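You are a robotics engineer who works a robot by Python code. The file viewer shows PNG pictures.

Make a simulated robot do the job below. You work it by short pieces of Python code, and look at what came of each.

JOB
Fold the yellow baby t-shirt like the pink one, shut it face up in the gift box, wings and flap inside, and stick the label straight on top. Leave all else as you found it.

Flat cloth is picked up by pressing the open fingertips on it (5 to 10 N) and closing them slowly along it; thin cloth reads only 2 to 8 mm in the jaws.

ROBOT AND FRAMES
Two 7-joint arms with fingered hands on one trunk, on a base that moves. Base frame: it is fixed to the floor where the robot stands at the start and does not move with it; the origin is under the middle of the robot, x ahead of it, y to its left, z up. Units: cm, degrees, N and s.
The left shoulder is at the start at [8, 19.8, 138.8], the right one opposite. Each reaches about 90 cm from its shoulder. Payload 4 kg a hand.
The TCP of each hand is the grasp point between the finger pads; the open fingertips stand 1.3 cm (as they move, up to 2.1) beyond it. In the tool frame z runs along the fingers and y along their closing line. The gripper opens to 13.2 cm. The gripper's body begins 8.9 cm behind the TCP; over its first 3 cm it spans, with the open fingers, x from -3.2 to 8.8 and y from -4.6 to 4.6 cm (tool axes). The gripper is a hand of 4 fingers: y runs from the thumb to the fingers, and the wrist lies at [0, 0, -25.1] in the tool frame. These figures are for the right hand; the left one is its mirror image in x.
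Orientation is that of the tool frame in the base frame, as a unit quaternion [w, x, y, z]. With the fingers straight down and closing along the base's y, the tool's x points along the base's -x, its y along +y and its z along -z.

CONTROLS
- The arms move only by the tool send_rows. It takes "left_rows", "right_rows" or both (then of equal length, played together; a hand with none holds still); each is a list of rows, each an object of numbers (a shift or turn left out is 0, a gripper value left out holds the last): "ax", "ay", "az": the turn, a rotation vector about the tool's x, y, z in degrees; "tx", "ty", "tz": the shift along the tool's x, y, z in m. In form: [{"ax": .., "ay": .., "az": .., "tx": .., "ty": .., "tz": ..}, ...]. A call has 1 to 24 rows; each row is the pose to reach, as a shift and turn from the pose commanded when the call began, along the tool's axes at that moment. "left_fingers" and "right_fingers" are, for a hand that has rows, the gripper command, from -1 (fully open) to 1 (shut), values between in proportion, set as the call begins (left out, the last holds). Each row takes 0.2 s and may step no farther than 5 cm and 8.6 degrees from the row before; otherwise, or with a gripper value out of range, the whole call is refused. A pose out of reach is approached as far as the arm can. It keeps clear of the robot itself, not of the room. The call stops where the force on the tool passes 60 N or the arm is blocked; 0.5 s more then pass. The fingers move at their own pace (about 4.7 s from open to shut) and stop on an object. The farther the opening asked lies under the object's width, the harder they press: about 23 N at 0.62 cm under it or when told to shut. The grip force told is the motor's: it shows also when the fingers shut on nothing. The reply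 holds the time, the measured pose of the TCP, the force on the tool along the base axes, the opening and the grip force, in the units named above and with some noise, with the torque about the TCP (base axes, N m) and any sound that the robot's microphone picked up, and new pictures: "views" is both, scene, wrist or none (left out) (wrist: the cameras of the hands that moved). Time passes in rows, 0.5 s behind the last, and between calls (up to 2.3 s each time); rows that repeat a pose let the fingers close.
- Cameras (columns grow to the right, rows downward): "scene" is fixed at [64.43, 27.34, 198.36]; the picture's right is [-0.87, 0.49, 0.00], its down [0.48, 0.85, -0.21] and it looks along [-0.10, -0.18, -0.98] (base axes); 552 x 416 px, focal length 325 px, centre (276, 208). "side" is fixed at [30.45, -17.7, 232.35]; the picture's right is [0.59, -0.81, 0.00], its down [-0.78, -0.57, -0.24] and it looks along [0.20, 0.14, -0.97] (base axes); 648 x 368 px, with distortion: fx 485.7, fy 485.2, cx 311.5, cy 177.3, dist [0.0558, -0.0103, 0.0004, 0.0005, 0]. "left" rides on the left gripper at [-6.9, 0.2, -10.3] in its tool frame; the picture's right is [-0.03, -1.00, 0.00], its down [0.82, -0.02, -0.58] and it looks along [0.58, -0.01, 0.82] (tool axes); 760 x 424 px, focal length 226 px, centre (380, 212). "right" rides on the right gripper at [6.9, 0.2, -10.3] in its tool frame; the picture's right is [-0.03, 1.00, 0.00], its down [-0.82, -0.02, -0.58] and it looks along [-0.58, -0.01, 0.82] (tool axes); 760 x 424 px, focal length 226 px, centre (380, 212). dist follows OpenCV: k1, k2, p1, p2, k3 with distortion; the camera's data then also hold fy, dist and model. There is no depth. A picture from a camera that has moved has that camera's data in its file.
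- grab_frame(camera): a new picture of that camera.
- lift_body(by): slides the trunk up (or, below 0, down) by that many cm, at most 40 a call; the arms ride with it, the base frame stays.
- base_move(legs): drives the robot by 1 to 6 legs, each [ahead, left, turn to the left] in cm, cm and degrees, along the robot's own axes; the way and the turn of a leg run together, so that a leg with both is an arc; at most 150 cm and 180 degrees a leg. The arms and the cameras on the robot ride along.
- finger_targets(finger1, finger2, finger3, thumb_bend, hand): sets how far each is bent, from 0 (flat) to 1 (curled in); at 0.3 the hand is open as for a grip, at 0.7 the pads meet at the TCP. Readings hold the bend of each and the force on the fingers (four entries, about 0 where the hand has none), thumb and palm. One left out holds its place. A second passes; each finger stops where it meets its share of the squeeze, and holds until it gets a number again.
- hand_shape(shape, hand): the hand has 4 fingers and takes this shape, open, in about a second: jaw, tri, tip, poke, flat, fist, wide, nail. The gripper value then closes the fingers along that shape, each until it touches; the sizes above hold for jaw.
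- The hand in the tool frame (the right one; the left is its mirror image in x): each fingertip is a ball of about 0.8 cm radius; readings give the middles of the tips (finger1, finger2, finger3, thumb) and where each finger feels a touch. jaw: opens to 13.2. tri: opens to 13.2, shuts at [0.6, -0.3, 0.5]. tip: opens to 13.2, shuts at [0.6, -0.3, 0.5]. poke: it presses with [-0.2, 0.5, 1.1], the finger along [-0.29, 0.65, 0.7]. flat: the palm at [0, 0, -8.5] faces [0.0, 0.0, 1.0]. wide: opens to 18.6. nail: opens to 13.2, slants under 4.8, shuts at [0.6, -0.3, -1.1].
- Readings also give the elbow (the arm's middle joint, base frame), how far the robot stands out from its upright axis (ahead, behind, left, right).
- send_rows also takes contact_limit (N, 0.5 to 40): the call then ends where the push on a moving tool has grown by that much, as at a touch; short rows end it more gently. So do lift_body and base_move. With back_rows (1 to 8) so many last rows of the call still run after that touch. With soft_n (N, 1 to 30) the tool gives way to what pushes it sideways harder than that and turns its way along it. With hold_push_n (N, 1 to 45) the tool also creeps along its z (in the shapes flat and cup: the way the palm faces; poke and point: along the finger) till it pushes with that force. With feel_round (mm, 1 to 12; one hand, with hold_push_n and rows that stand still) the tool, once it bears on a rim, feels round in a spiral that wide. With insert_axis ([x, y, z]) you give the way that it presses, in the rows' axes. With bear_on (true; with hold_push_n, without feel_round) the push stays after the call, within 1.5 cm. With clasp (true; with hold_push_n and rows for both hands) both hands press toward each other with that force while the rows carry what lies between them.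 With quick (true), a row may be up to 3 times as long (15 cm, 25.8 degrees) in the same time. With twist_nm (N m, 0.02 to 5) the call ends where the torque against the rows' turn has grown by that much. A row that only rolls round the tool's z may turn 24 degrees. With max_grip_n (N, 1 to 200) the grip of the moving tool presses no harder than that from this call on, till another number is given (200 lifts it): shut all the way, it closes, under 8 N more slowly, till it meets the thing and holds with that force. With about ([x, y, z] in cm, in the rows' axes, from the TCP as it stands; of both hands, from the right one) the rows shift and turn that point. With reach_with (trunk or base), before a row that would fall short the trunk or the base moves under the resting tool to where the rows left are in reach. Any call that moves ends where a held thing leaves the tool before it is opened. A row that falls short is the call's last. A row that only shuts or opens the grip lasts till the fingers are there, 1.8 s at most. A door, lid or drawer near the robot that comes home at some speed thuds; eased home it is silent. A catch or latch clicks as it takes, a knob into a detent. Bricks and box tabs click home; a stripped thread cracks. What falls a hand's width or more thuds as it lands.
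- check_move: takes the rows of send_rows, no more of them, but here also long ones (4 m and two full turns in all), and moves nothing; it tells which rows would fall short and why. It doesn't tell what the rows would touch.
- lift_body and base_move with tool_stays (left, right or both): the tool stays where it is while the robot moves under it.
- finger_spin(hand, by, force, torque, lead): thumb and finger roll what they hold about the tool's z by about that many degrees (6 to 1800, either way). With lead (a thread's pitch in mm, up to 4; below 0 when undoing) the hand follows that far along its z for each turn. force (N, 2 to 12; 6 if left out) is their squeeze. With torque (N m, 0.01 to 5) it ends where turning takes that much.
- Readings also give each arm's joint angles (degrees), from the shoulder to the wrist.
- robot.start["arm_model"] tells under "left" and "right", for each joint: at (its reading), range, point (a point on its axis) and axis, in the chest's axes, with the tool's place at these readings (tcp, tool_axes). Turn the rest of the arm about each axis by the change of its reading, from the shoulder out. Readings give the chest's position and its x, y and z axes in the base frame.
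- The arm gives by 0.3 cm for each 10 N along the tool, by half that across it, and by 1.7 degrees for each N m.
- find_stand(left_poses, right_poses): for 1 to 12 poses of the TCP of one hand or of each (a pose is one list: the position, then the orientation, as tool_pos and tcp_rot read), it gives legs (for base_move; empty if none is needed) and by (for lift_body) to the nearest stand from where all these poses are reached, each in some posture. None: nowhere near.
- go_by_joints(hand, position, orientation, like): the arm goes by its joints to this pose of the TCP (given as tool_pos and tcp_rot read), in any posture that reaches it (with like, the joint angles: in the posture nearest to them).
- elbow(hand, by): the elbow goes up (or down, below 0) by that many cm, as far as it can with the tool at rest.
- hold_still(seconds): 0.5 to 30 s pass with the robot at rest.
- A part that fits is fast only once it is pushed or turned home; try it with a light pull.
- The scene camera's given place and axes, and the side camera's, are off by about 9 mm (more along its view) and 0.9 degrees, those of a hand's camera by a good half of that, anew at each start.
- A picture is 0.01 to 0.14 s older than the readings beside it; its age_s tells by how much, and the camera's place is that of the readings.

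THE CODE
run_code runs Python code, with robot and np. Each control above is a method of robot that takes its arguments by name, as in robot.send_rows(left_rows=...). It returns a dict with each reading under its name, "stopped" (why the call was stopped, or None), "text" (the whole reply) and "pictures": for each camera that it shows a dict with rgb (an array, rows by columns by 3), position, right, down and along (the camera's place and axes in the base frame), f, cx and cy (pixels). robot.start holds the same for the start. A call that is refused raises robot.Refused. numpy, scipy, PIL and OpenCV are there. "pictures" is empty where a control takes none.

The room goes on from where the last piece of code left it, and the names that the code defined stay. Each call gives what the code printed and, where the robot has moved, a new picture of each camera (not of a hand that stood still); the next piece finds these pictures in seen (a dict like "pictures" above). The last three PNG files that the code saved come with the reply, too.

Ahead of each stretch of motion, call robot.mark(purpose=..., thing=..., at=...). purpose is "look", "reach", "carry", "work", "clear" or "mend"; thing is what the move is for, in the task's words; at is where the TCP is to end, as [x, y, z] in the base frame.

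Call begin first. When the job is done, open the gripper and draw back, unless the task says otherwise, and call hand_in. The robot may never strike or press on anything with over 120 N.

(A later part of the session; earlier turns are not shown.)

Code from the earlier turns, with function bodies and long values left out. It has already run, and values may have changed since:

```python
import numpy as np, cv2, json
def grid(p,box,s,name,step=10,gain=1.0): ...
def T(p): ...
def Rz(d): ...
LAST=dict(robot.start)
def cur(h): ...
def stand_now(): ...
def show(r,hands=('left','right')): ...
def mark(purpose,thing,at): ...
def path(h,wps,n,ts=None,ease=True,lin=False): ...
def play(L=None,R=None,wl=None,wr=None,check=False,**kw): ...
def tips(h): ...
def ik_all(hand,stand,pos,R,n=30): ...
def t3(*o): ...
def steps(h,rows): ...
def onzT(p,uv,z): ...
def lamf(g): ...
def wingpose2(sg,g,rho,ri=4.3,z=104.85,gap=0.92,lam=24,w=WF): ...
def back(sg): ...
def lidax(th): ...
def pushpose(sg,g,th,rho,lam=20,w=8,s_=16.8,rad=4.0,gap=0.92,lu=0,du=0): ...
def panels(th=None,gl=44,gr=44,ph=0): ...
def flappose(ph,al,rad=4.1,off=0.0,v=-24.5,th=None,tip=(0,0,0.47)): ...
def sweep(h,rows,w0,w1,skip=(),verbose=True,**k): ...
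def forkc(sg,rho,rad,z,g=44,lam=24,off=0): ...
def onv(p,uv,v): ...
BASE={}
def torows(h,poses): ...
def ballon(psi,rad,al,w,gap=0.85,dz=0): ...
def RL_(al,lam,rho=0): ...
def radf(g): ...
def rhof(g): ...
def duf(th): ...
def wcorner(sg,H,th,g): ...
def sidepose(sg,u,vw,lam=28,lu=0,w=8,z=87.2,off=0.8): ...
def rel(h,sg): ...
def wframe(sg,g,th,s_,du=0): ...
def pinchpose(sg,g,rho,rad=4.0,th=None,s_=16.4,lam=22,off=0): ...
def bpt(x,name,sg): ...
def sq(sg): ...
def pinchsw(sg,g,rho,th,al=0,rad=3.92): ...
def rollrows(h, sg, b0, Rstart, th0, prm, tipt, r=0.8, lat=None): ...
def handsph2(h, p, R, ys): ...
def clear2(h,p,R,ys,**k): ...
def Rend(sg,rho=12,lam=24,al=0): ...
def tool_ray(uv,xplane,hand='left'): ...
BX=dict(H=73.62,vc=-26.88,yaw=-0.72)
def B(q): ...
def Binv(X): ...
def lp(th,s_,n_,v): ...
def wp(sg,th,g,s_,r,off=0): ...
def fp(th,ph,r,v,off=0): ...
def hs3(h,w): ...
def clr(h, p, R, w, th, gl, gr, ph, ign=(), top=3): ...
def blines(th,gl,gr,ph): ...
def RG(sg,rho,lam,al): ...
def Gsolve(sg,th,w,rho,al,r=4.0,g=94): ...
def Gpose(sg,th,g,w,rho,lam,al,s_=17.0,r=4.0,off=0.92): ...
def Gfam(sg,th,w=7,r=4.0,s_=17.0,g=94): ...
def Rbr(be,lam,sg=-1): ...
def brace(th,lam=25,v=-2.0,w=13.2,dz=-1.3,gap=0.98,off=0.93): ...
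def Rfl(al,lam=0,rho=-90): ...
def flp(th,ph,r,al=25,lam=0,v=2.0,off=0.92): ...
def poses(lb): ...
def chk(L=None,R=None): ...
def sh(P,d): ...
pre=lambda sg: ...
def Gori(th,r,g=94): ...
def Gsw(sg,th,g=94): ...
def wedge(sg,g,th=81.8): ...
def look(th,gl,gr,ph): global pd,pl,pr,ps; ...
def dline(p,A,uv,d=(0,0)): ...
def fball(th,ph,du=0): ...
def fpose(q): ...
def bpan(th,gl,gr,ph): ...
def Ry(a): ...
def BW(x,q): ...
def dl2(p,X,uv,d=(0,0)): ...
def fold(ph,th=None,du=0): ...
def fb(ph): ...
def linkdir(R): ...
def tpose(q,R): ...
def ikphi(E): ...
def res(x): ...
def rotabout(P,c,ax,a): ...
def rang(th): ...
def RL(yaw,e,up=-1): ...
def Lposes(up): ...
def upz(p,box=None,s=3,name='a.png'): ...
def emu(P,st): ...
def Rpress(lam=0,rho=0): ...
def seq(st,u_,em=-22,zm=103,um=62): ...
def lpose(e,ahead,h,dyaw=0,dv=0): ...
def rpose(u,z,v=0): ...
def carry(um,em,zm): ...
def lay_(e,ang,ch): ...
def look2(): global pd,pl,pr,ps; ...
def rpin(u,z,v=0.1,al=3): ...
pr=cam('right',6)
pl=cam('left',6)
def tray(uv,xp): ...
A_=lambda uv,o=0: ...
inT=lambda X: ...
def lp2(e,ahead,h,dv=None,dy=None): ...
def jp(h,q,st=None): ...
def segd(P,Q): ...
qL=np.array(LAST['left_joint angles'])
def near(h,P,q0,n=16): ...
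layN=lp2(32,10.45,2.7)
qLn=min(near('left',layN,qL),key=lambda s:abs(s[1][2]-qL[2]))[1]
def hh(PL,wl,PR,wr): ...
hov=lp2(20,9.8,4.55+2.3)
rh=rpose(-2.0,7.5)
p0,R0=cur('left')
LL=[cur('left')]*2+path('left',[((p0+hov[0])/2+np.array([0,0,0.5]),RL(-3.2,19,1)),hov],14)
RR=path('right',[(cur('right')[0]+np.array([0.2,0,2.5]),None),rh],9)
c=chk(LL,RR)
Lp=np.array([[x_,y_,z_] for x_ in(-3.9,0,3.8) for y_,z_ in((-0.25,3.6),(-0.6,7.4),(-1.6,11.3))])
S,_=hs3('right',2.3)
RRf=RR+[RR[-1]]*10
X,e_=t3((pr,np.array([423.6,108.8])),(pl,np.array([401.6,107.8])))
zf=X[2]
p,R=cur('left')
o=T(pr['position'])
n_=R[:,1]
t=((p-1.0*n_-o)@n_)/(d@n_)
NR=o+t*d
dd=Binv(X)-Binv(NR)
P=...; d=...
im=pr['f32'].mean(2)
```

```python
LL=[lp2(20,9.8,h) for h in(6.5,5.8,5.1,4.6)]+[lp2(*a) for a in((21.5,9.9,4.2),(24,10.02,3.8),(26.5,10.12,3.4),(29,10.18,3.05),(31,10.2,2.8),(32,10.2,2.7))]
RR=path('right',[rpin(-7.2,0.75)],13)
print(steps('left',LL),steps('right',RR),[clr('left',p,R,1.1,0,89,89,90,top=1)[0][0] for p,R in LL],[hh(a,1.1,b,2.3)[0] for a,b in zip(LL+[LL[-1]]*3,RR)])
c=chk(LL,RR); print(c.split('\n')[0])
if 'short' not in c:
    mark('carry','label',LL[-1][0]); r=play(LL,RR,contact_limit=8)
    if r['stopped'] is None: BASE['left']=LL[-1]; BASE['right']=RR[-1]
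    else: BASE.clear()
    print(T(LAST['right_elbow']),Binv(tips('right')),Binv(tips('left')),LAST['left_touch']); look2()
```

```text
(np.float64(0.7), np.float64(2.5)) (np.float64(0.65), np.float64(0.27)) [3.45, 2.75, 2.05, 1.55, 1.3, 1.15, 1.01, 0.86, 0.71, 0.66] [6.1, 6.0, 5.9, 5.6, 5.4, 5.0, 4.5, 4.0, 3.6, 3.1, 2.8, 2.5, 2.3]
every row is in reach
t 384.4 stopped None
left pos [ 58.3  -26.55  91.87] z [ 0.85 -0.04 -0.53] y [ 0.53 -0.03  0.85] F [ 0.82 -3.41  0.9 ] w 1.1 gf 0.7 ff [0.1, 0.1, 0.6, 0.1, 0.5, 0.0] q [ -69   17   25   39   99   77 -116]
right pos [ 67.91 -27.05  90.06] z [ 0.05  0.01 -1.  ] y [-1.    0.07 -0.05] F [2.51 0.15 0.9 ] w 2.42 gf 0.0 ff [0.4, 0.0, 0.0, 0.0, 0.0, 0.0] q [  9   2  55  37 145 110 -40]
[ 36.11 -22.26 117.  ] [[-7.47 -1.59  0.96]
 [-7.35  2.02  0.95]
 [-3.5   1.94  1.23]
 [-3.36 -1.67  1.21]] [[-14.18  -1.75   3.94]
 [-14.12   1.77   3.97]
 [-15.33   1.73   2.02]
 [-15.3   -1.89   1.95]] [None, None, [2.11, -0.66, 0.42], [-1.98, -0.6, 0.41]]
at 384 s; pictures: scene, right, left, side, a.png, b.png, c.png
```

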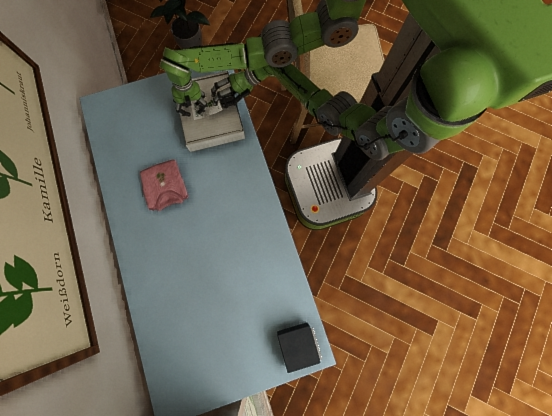

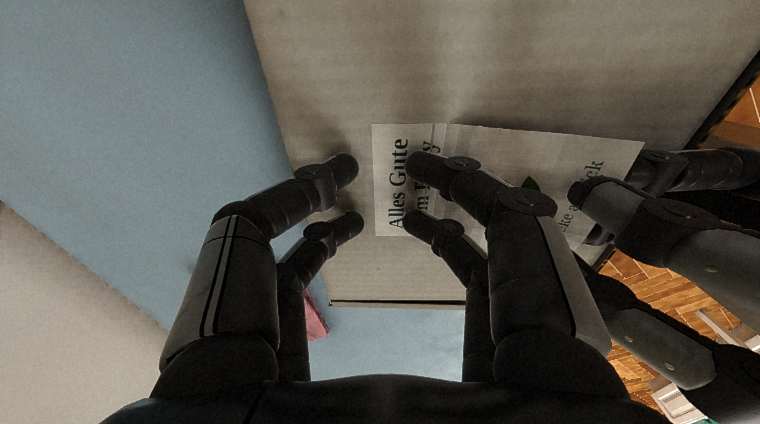

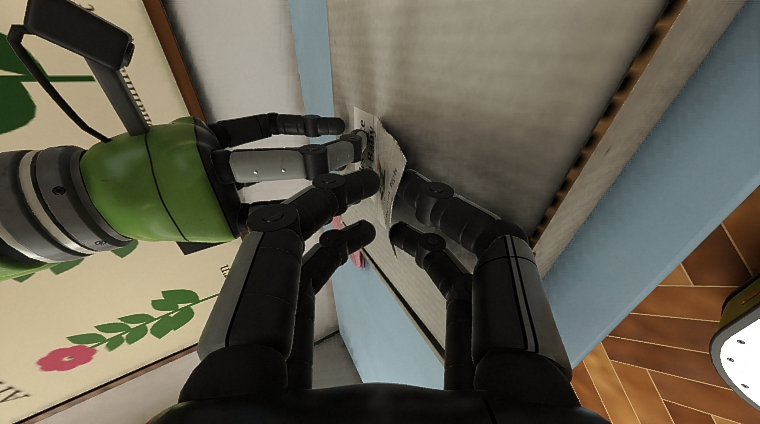

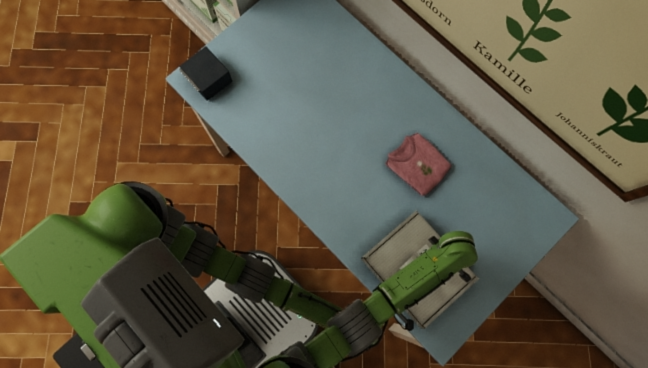

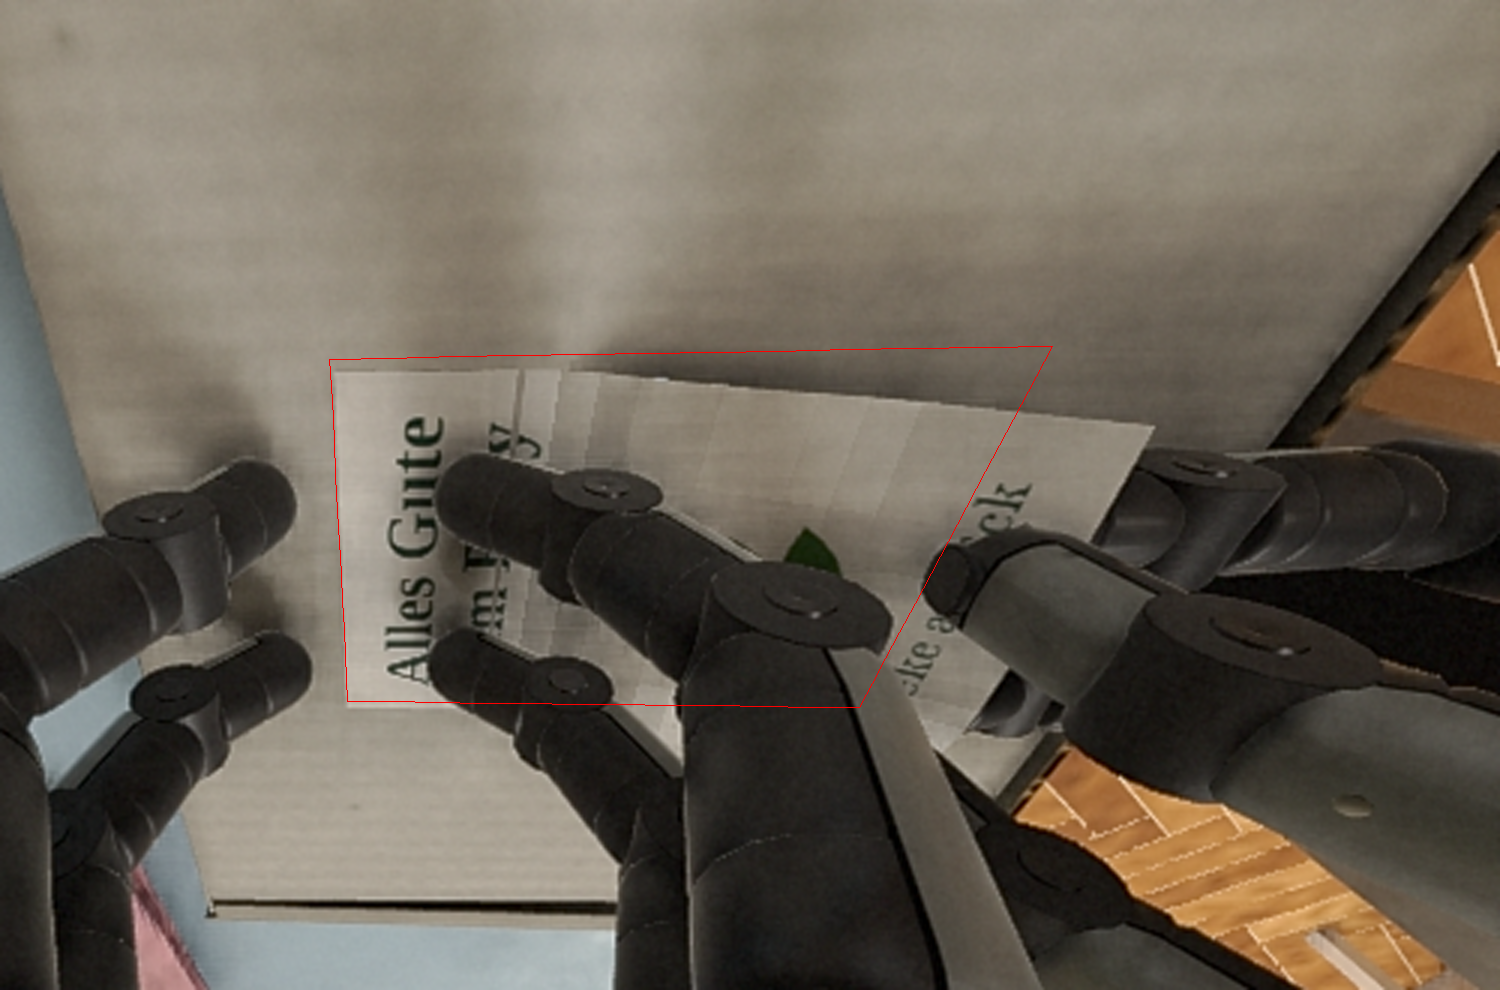

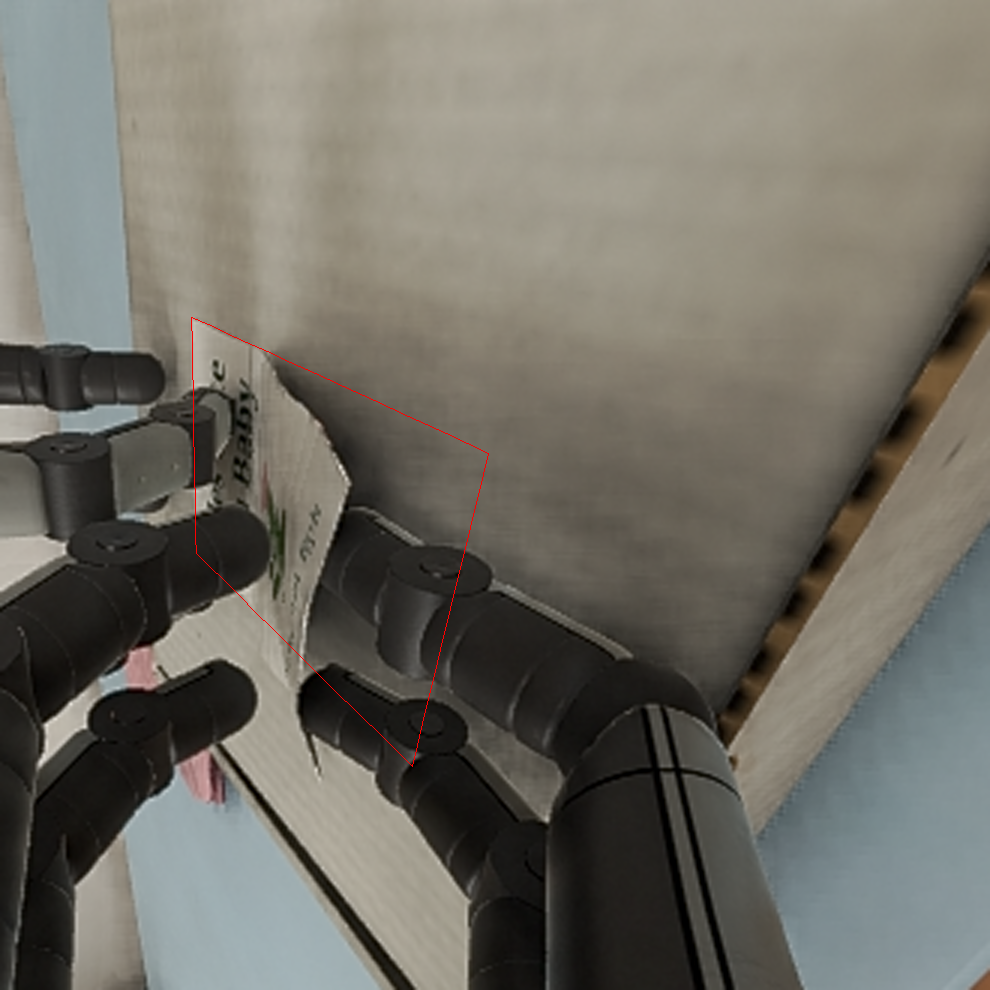

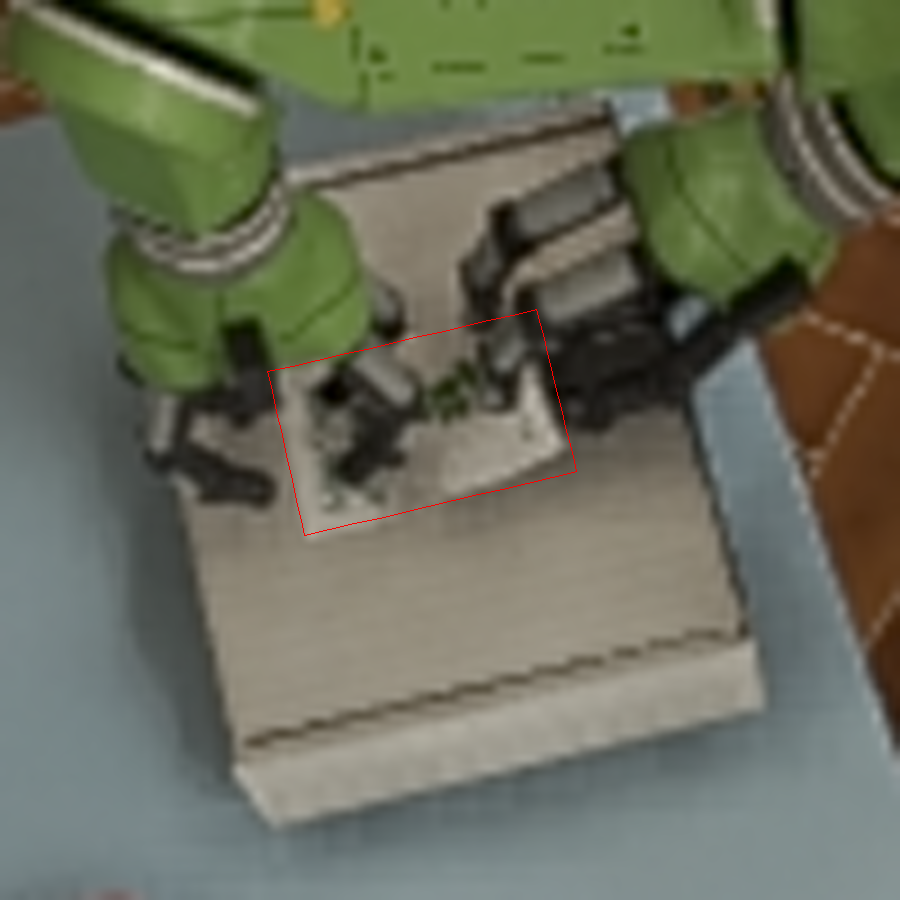

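```python
BASE.pop('right',None)
mark('work','label',cur('right')[0]); r=play(None,[cur('right')]*9,hold_push_n=14,bear_on=True); show(r,['left']); print(Binv(tips('right')),LAST.get('right_mean force'),LAST['right_touch'],T(LAST['right_elbow']))
look2()
```

```text
t 386.7 stopped None
right pos [ 67.94 -27.08  90.07] z [ 0.05 -0.   -1.  ] y [-1.    0.07 -0.05] F [-0.62  1.21 13.5 ] w 2.3 gf 0.0 ff [11.7, 1.3, 0.1, 0.0, 0.0, 0.1] q [  9   3  54  36 145 110 -40]
t 386.7 stopped None
left pos [ 58.29 -26.53  91.9 ] z [ 0.85 -0.04 -0.53] y [ 0.53 -0.03  0.85] F [ 2.16 -4.08  0.3 ] w 1.0 gf 0.3 ff [0.1, 0.0, 0.3, 0.0, 0.4, 0.0] q [ -69   17   25   38  100   76 -116]
[[-7.25 -1.71  0.87]
 [-7.28  2.    0.91]
 [-3.47  1.92  1.23]
 [-3.34 -1.69  1.22]] [-0.28, 1.21, 12.83] [[1.88, 1.79, 1.49], [-1.69, 1.82, 1.53], None, None] [ 36.43 -22.3  117.1 ]
at 387 s; pictures: scene, side, a.png, b.png, c.png
```

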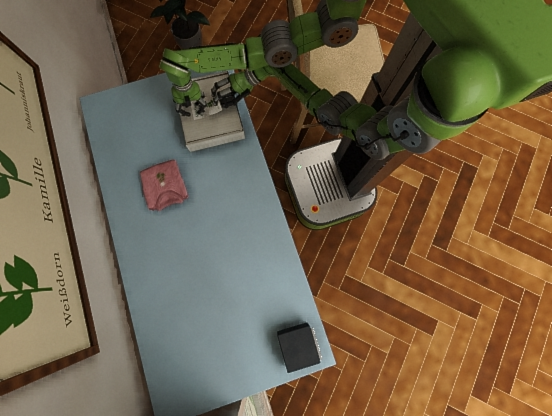

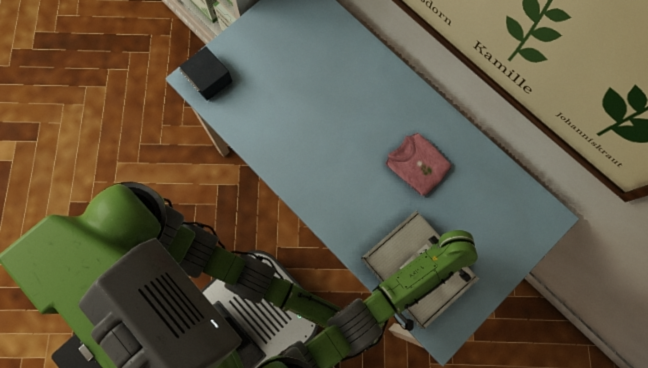

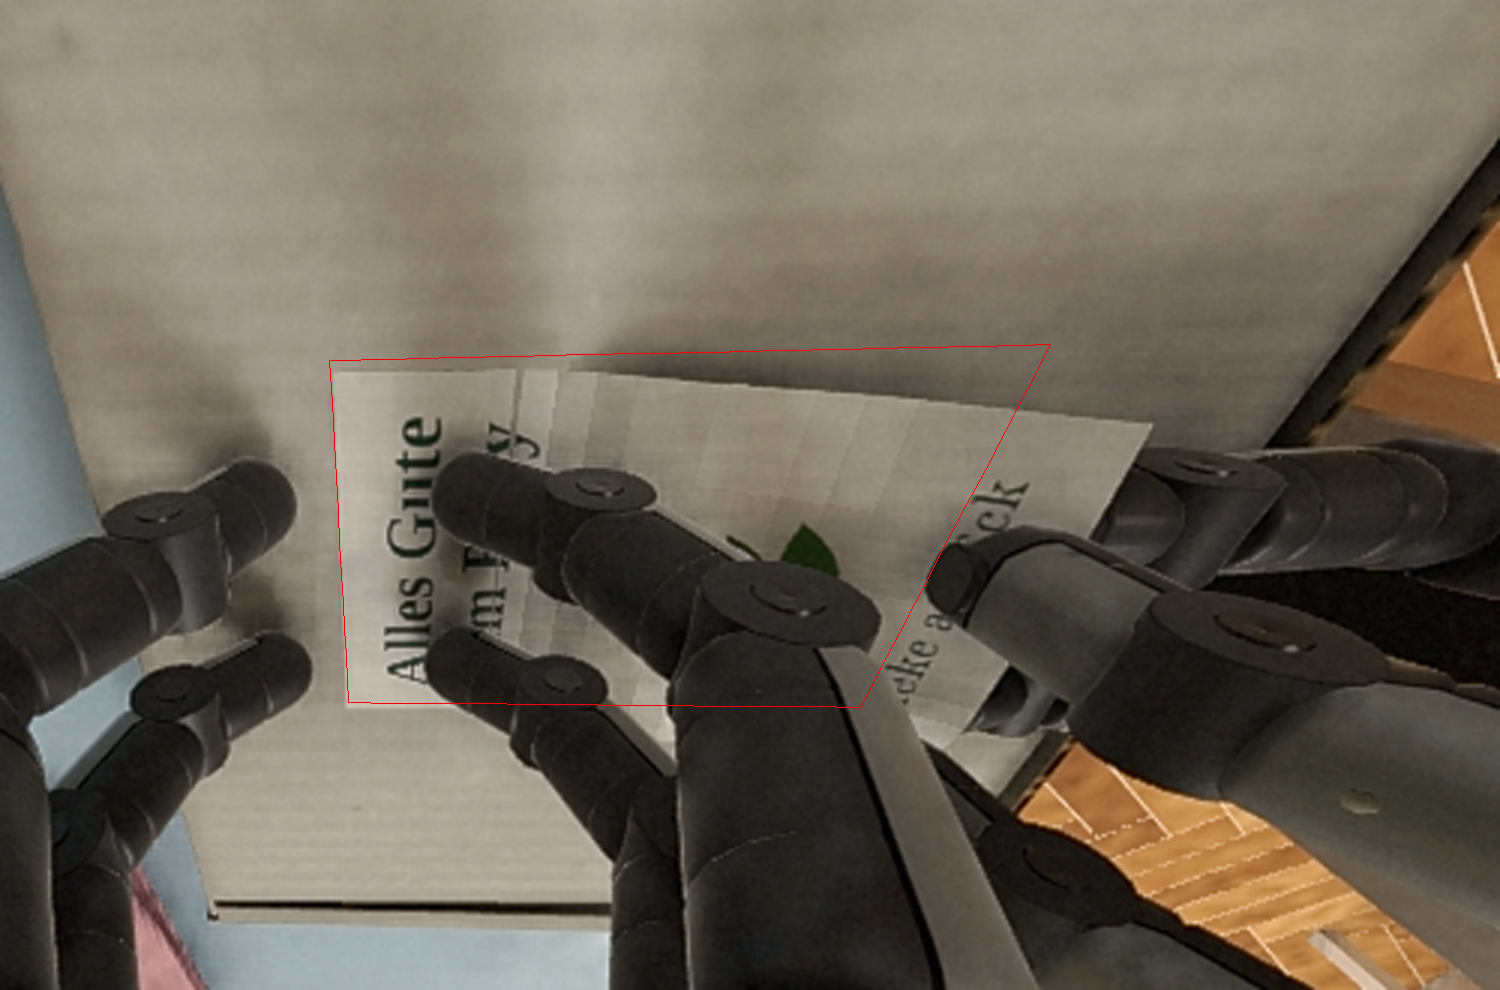

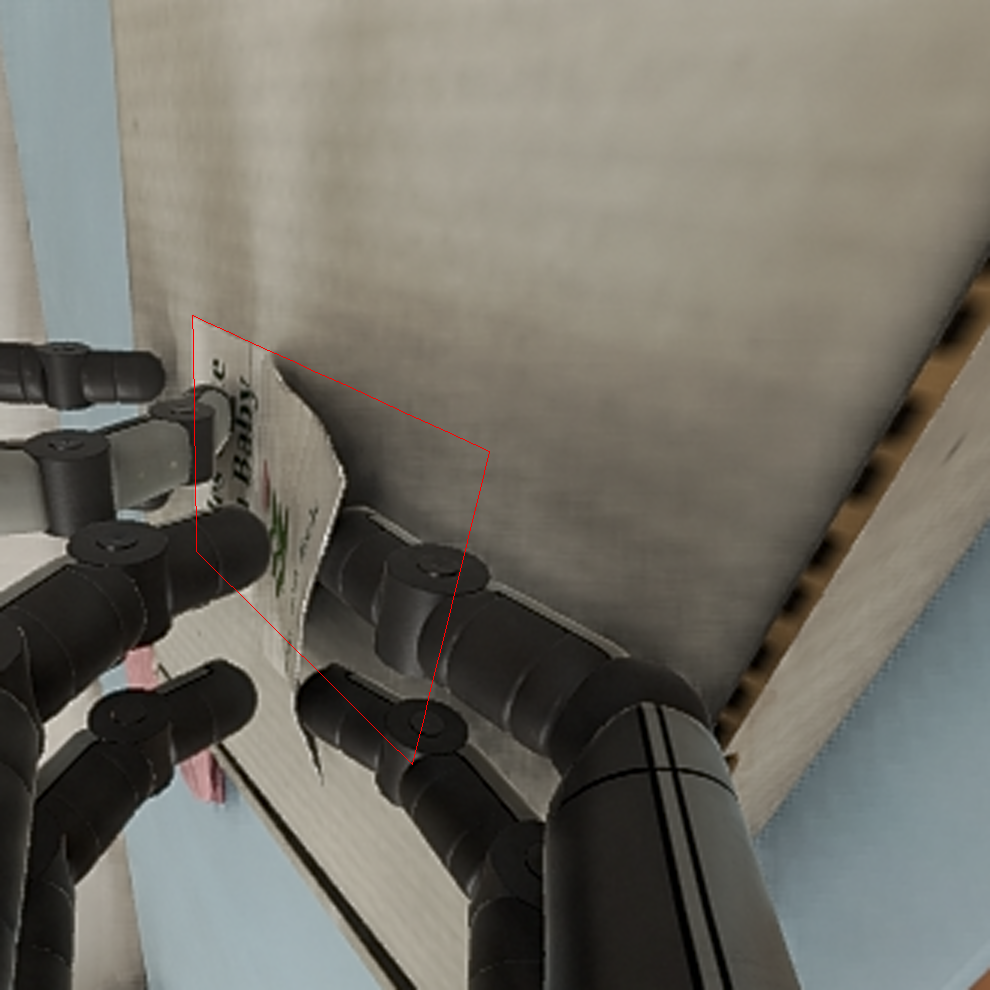

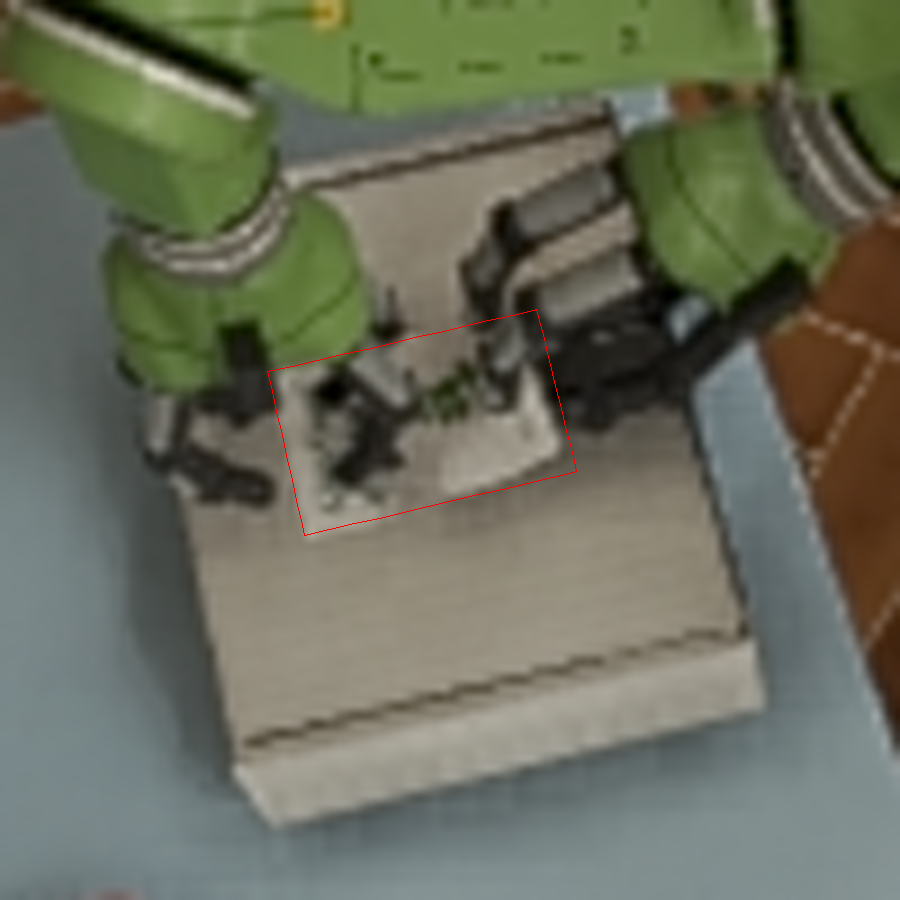

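```python
P0=BASE['left']; LL=[sh(P0,(0,0,z)) for z in(0.05,0.15,0.25,0.3,0.3,0.3,0.3)]
print(clr('left',*LL[-1],3.0,0,89,89,90,top=1),hh(LL[-1],3.0,cur('right'),2.3))
mark('clear','label',LL[-1][0]); r=play(LL,None,wl=3.0,max_grip_n=200); show(r,['right'])
if r['stopped'] is None: BASE['left']=LL[-1]
else: BASE.clear()
print(LAST['left_fingertips'],LAST['left_bend'],LAST['left_touch'],LAST.get('left_mean force')); look2()
```

```text
[(0.45, 'lid', 'iRd')] (1.3, 'oFtip', 'oFm')
t 389.8 stopped None
left pos [ 58.32 -26.59  92.19] z [ 0.85 -0.04 -0.53] y [ 0.53 -0.03  0.85] F [-0.21 -3.9   0.3 ] w 3.0 gf 0.0 ff [0.0, 0.1, 0.0, 0.0, 0.1, 0.0] q [ -69   17   25   38  100   77 -116]
t 389.8 stopped None
right pos [ 67.99 -27.08  90.07] z [ 0.05 -0.   -1.  ] y [-1.    0.07 -0.05] F [-2.07  1.35 14.8 ] w 2.33 gf 0.0 ff [11.3, 2.3, 0.0, 0.0, 0.0, 0.0] q [  9   3  54  36 145 110 -40]
[[-1.85, 2.27, 0.48], [1.75, 2.26, 0.54], [1.84, -2.34, 0.42], [-1.86, -2.29, 0.45]] [0.61, 0.61, 0.61, 0.61] [None, None, [2.1, -0.7, 0.5], [-2.01, -0.73, 0.46]] [-0.92, -3.82, 0.49]
at 390 s; pictures: scene, left, side, a.png, b.png, c.png
```

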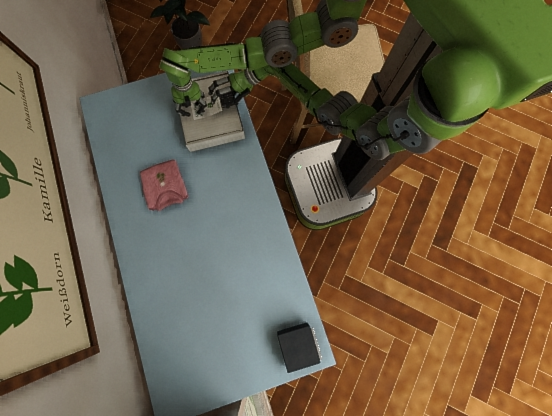

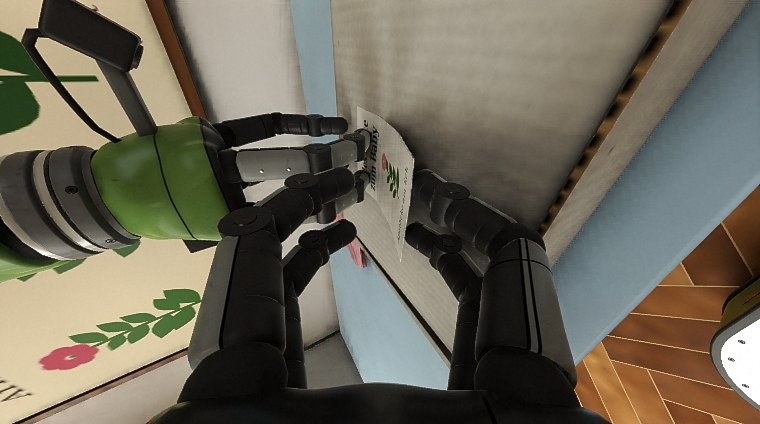

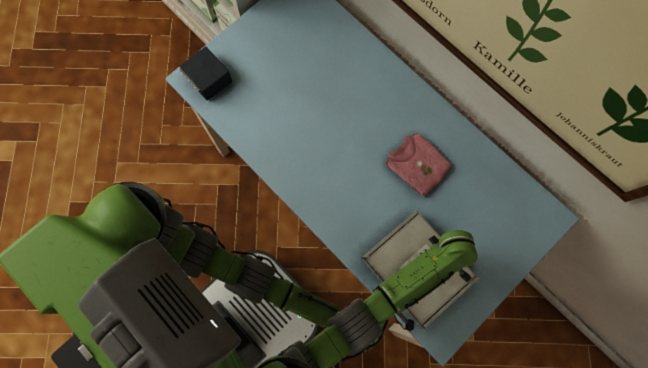

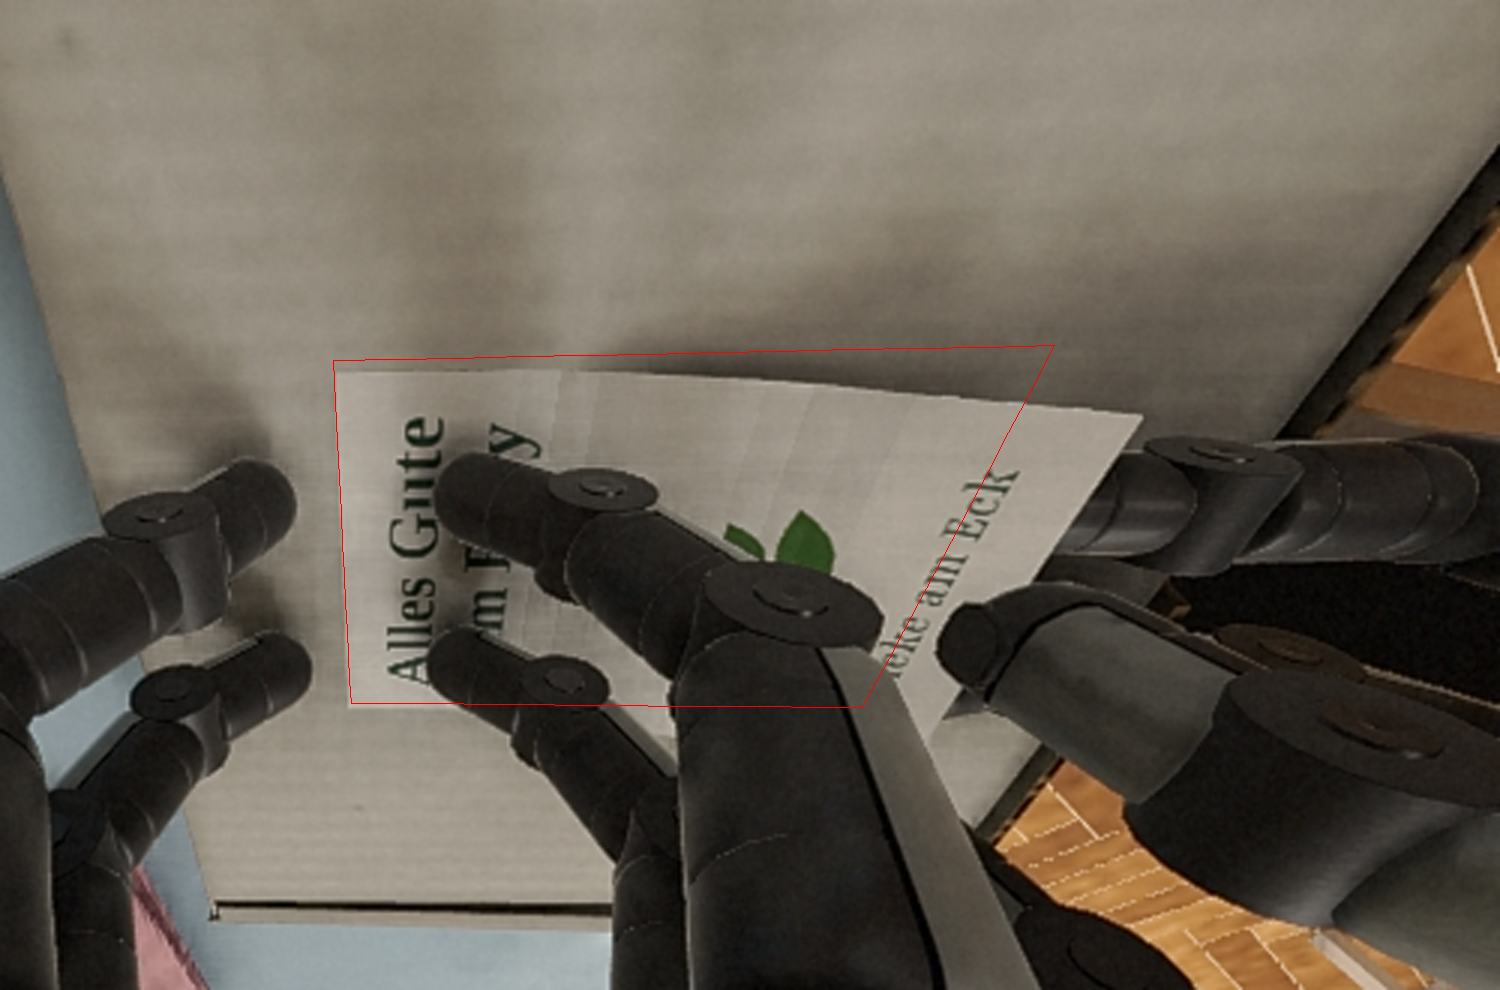

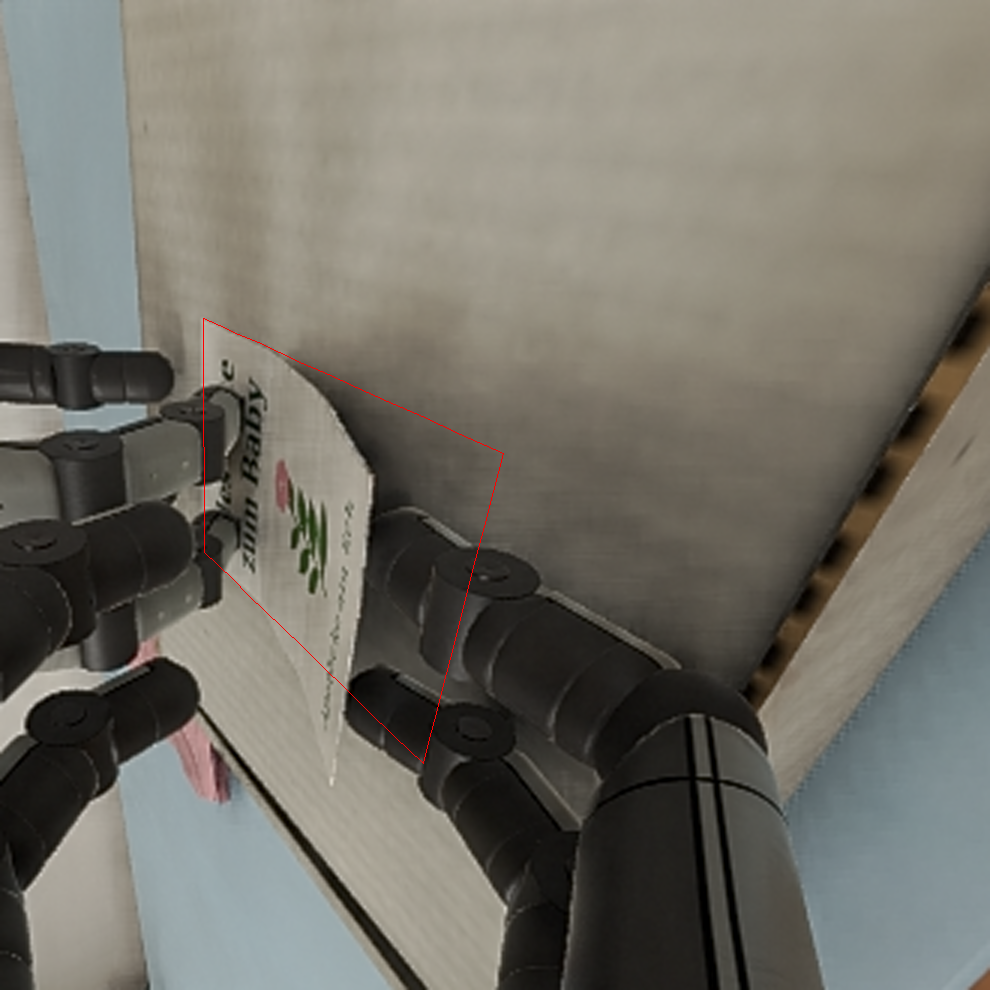

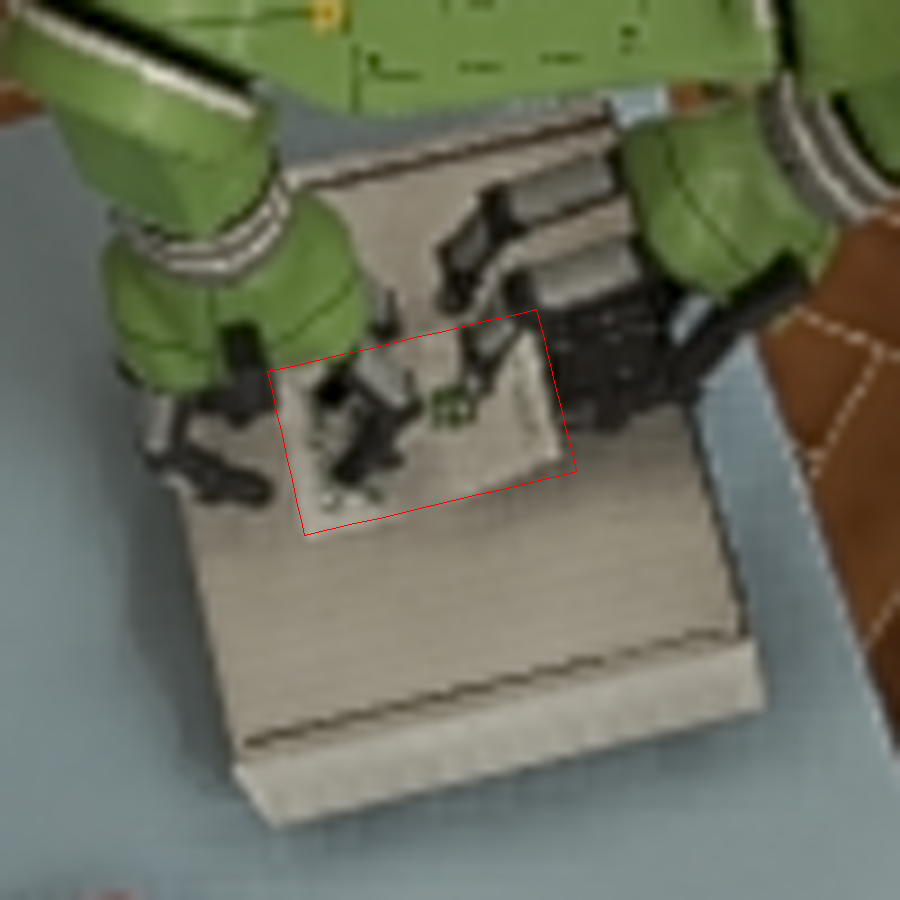

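```python
P0=BASE['left']; eu=Rz(BX['yaw'])@np.array([1.,0,0]); ez=np.array([0,0,1.])
LL=[sh(P0,-a*eu+z*ez) for a,z in((0.25,0),(0.6,0),(1.05,0.03),(1.5,0.1),(2.0,0.2),(2.5,0.35))]
mark('clear','label',LL[-1][0]); r=play(LL,None,contact_limit=6); show(r,['right'])
if r['stopped'] is None: BASE['left']=LL[-1]
else: BASE.clear()
look2()
```

```text
t 391.4 stopped None
left pos [ 55.82 -26.44  92.55] z [ 0.85 -0.04 -0.53] y [ 0.53 -0.03  0.85] F [ 1.   -3.28 -0.4 ] w 2.98 gf 0.1 ff [0.0, 0.1, 0.0, 0.1, 0.0, 0.0] q [ -72   13   28   41   99   80 -118]
t 391.4 stopped None
right pos [ 68.   -27.08  90.01] z [ 0.05  0.   -1.  ] y [-1.    0.07 -0.05] F [-1.51  1.05 13.4 ] w 2.42 gf 0.1 ff [9.2, 3.1, 0.0, 0.0, 0.1, 0.0] q [  9   3  54  36 145 110 -40]
at 391 s; pictures: scene, left, side, a.png, b.png, c.png
```

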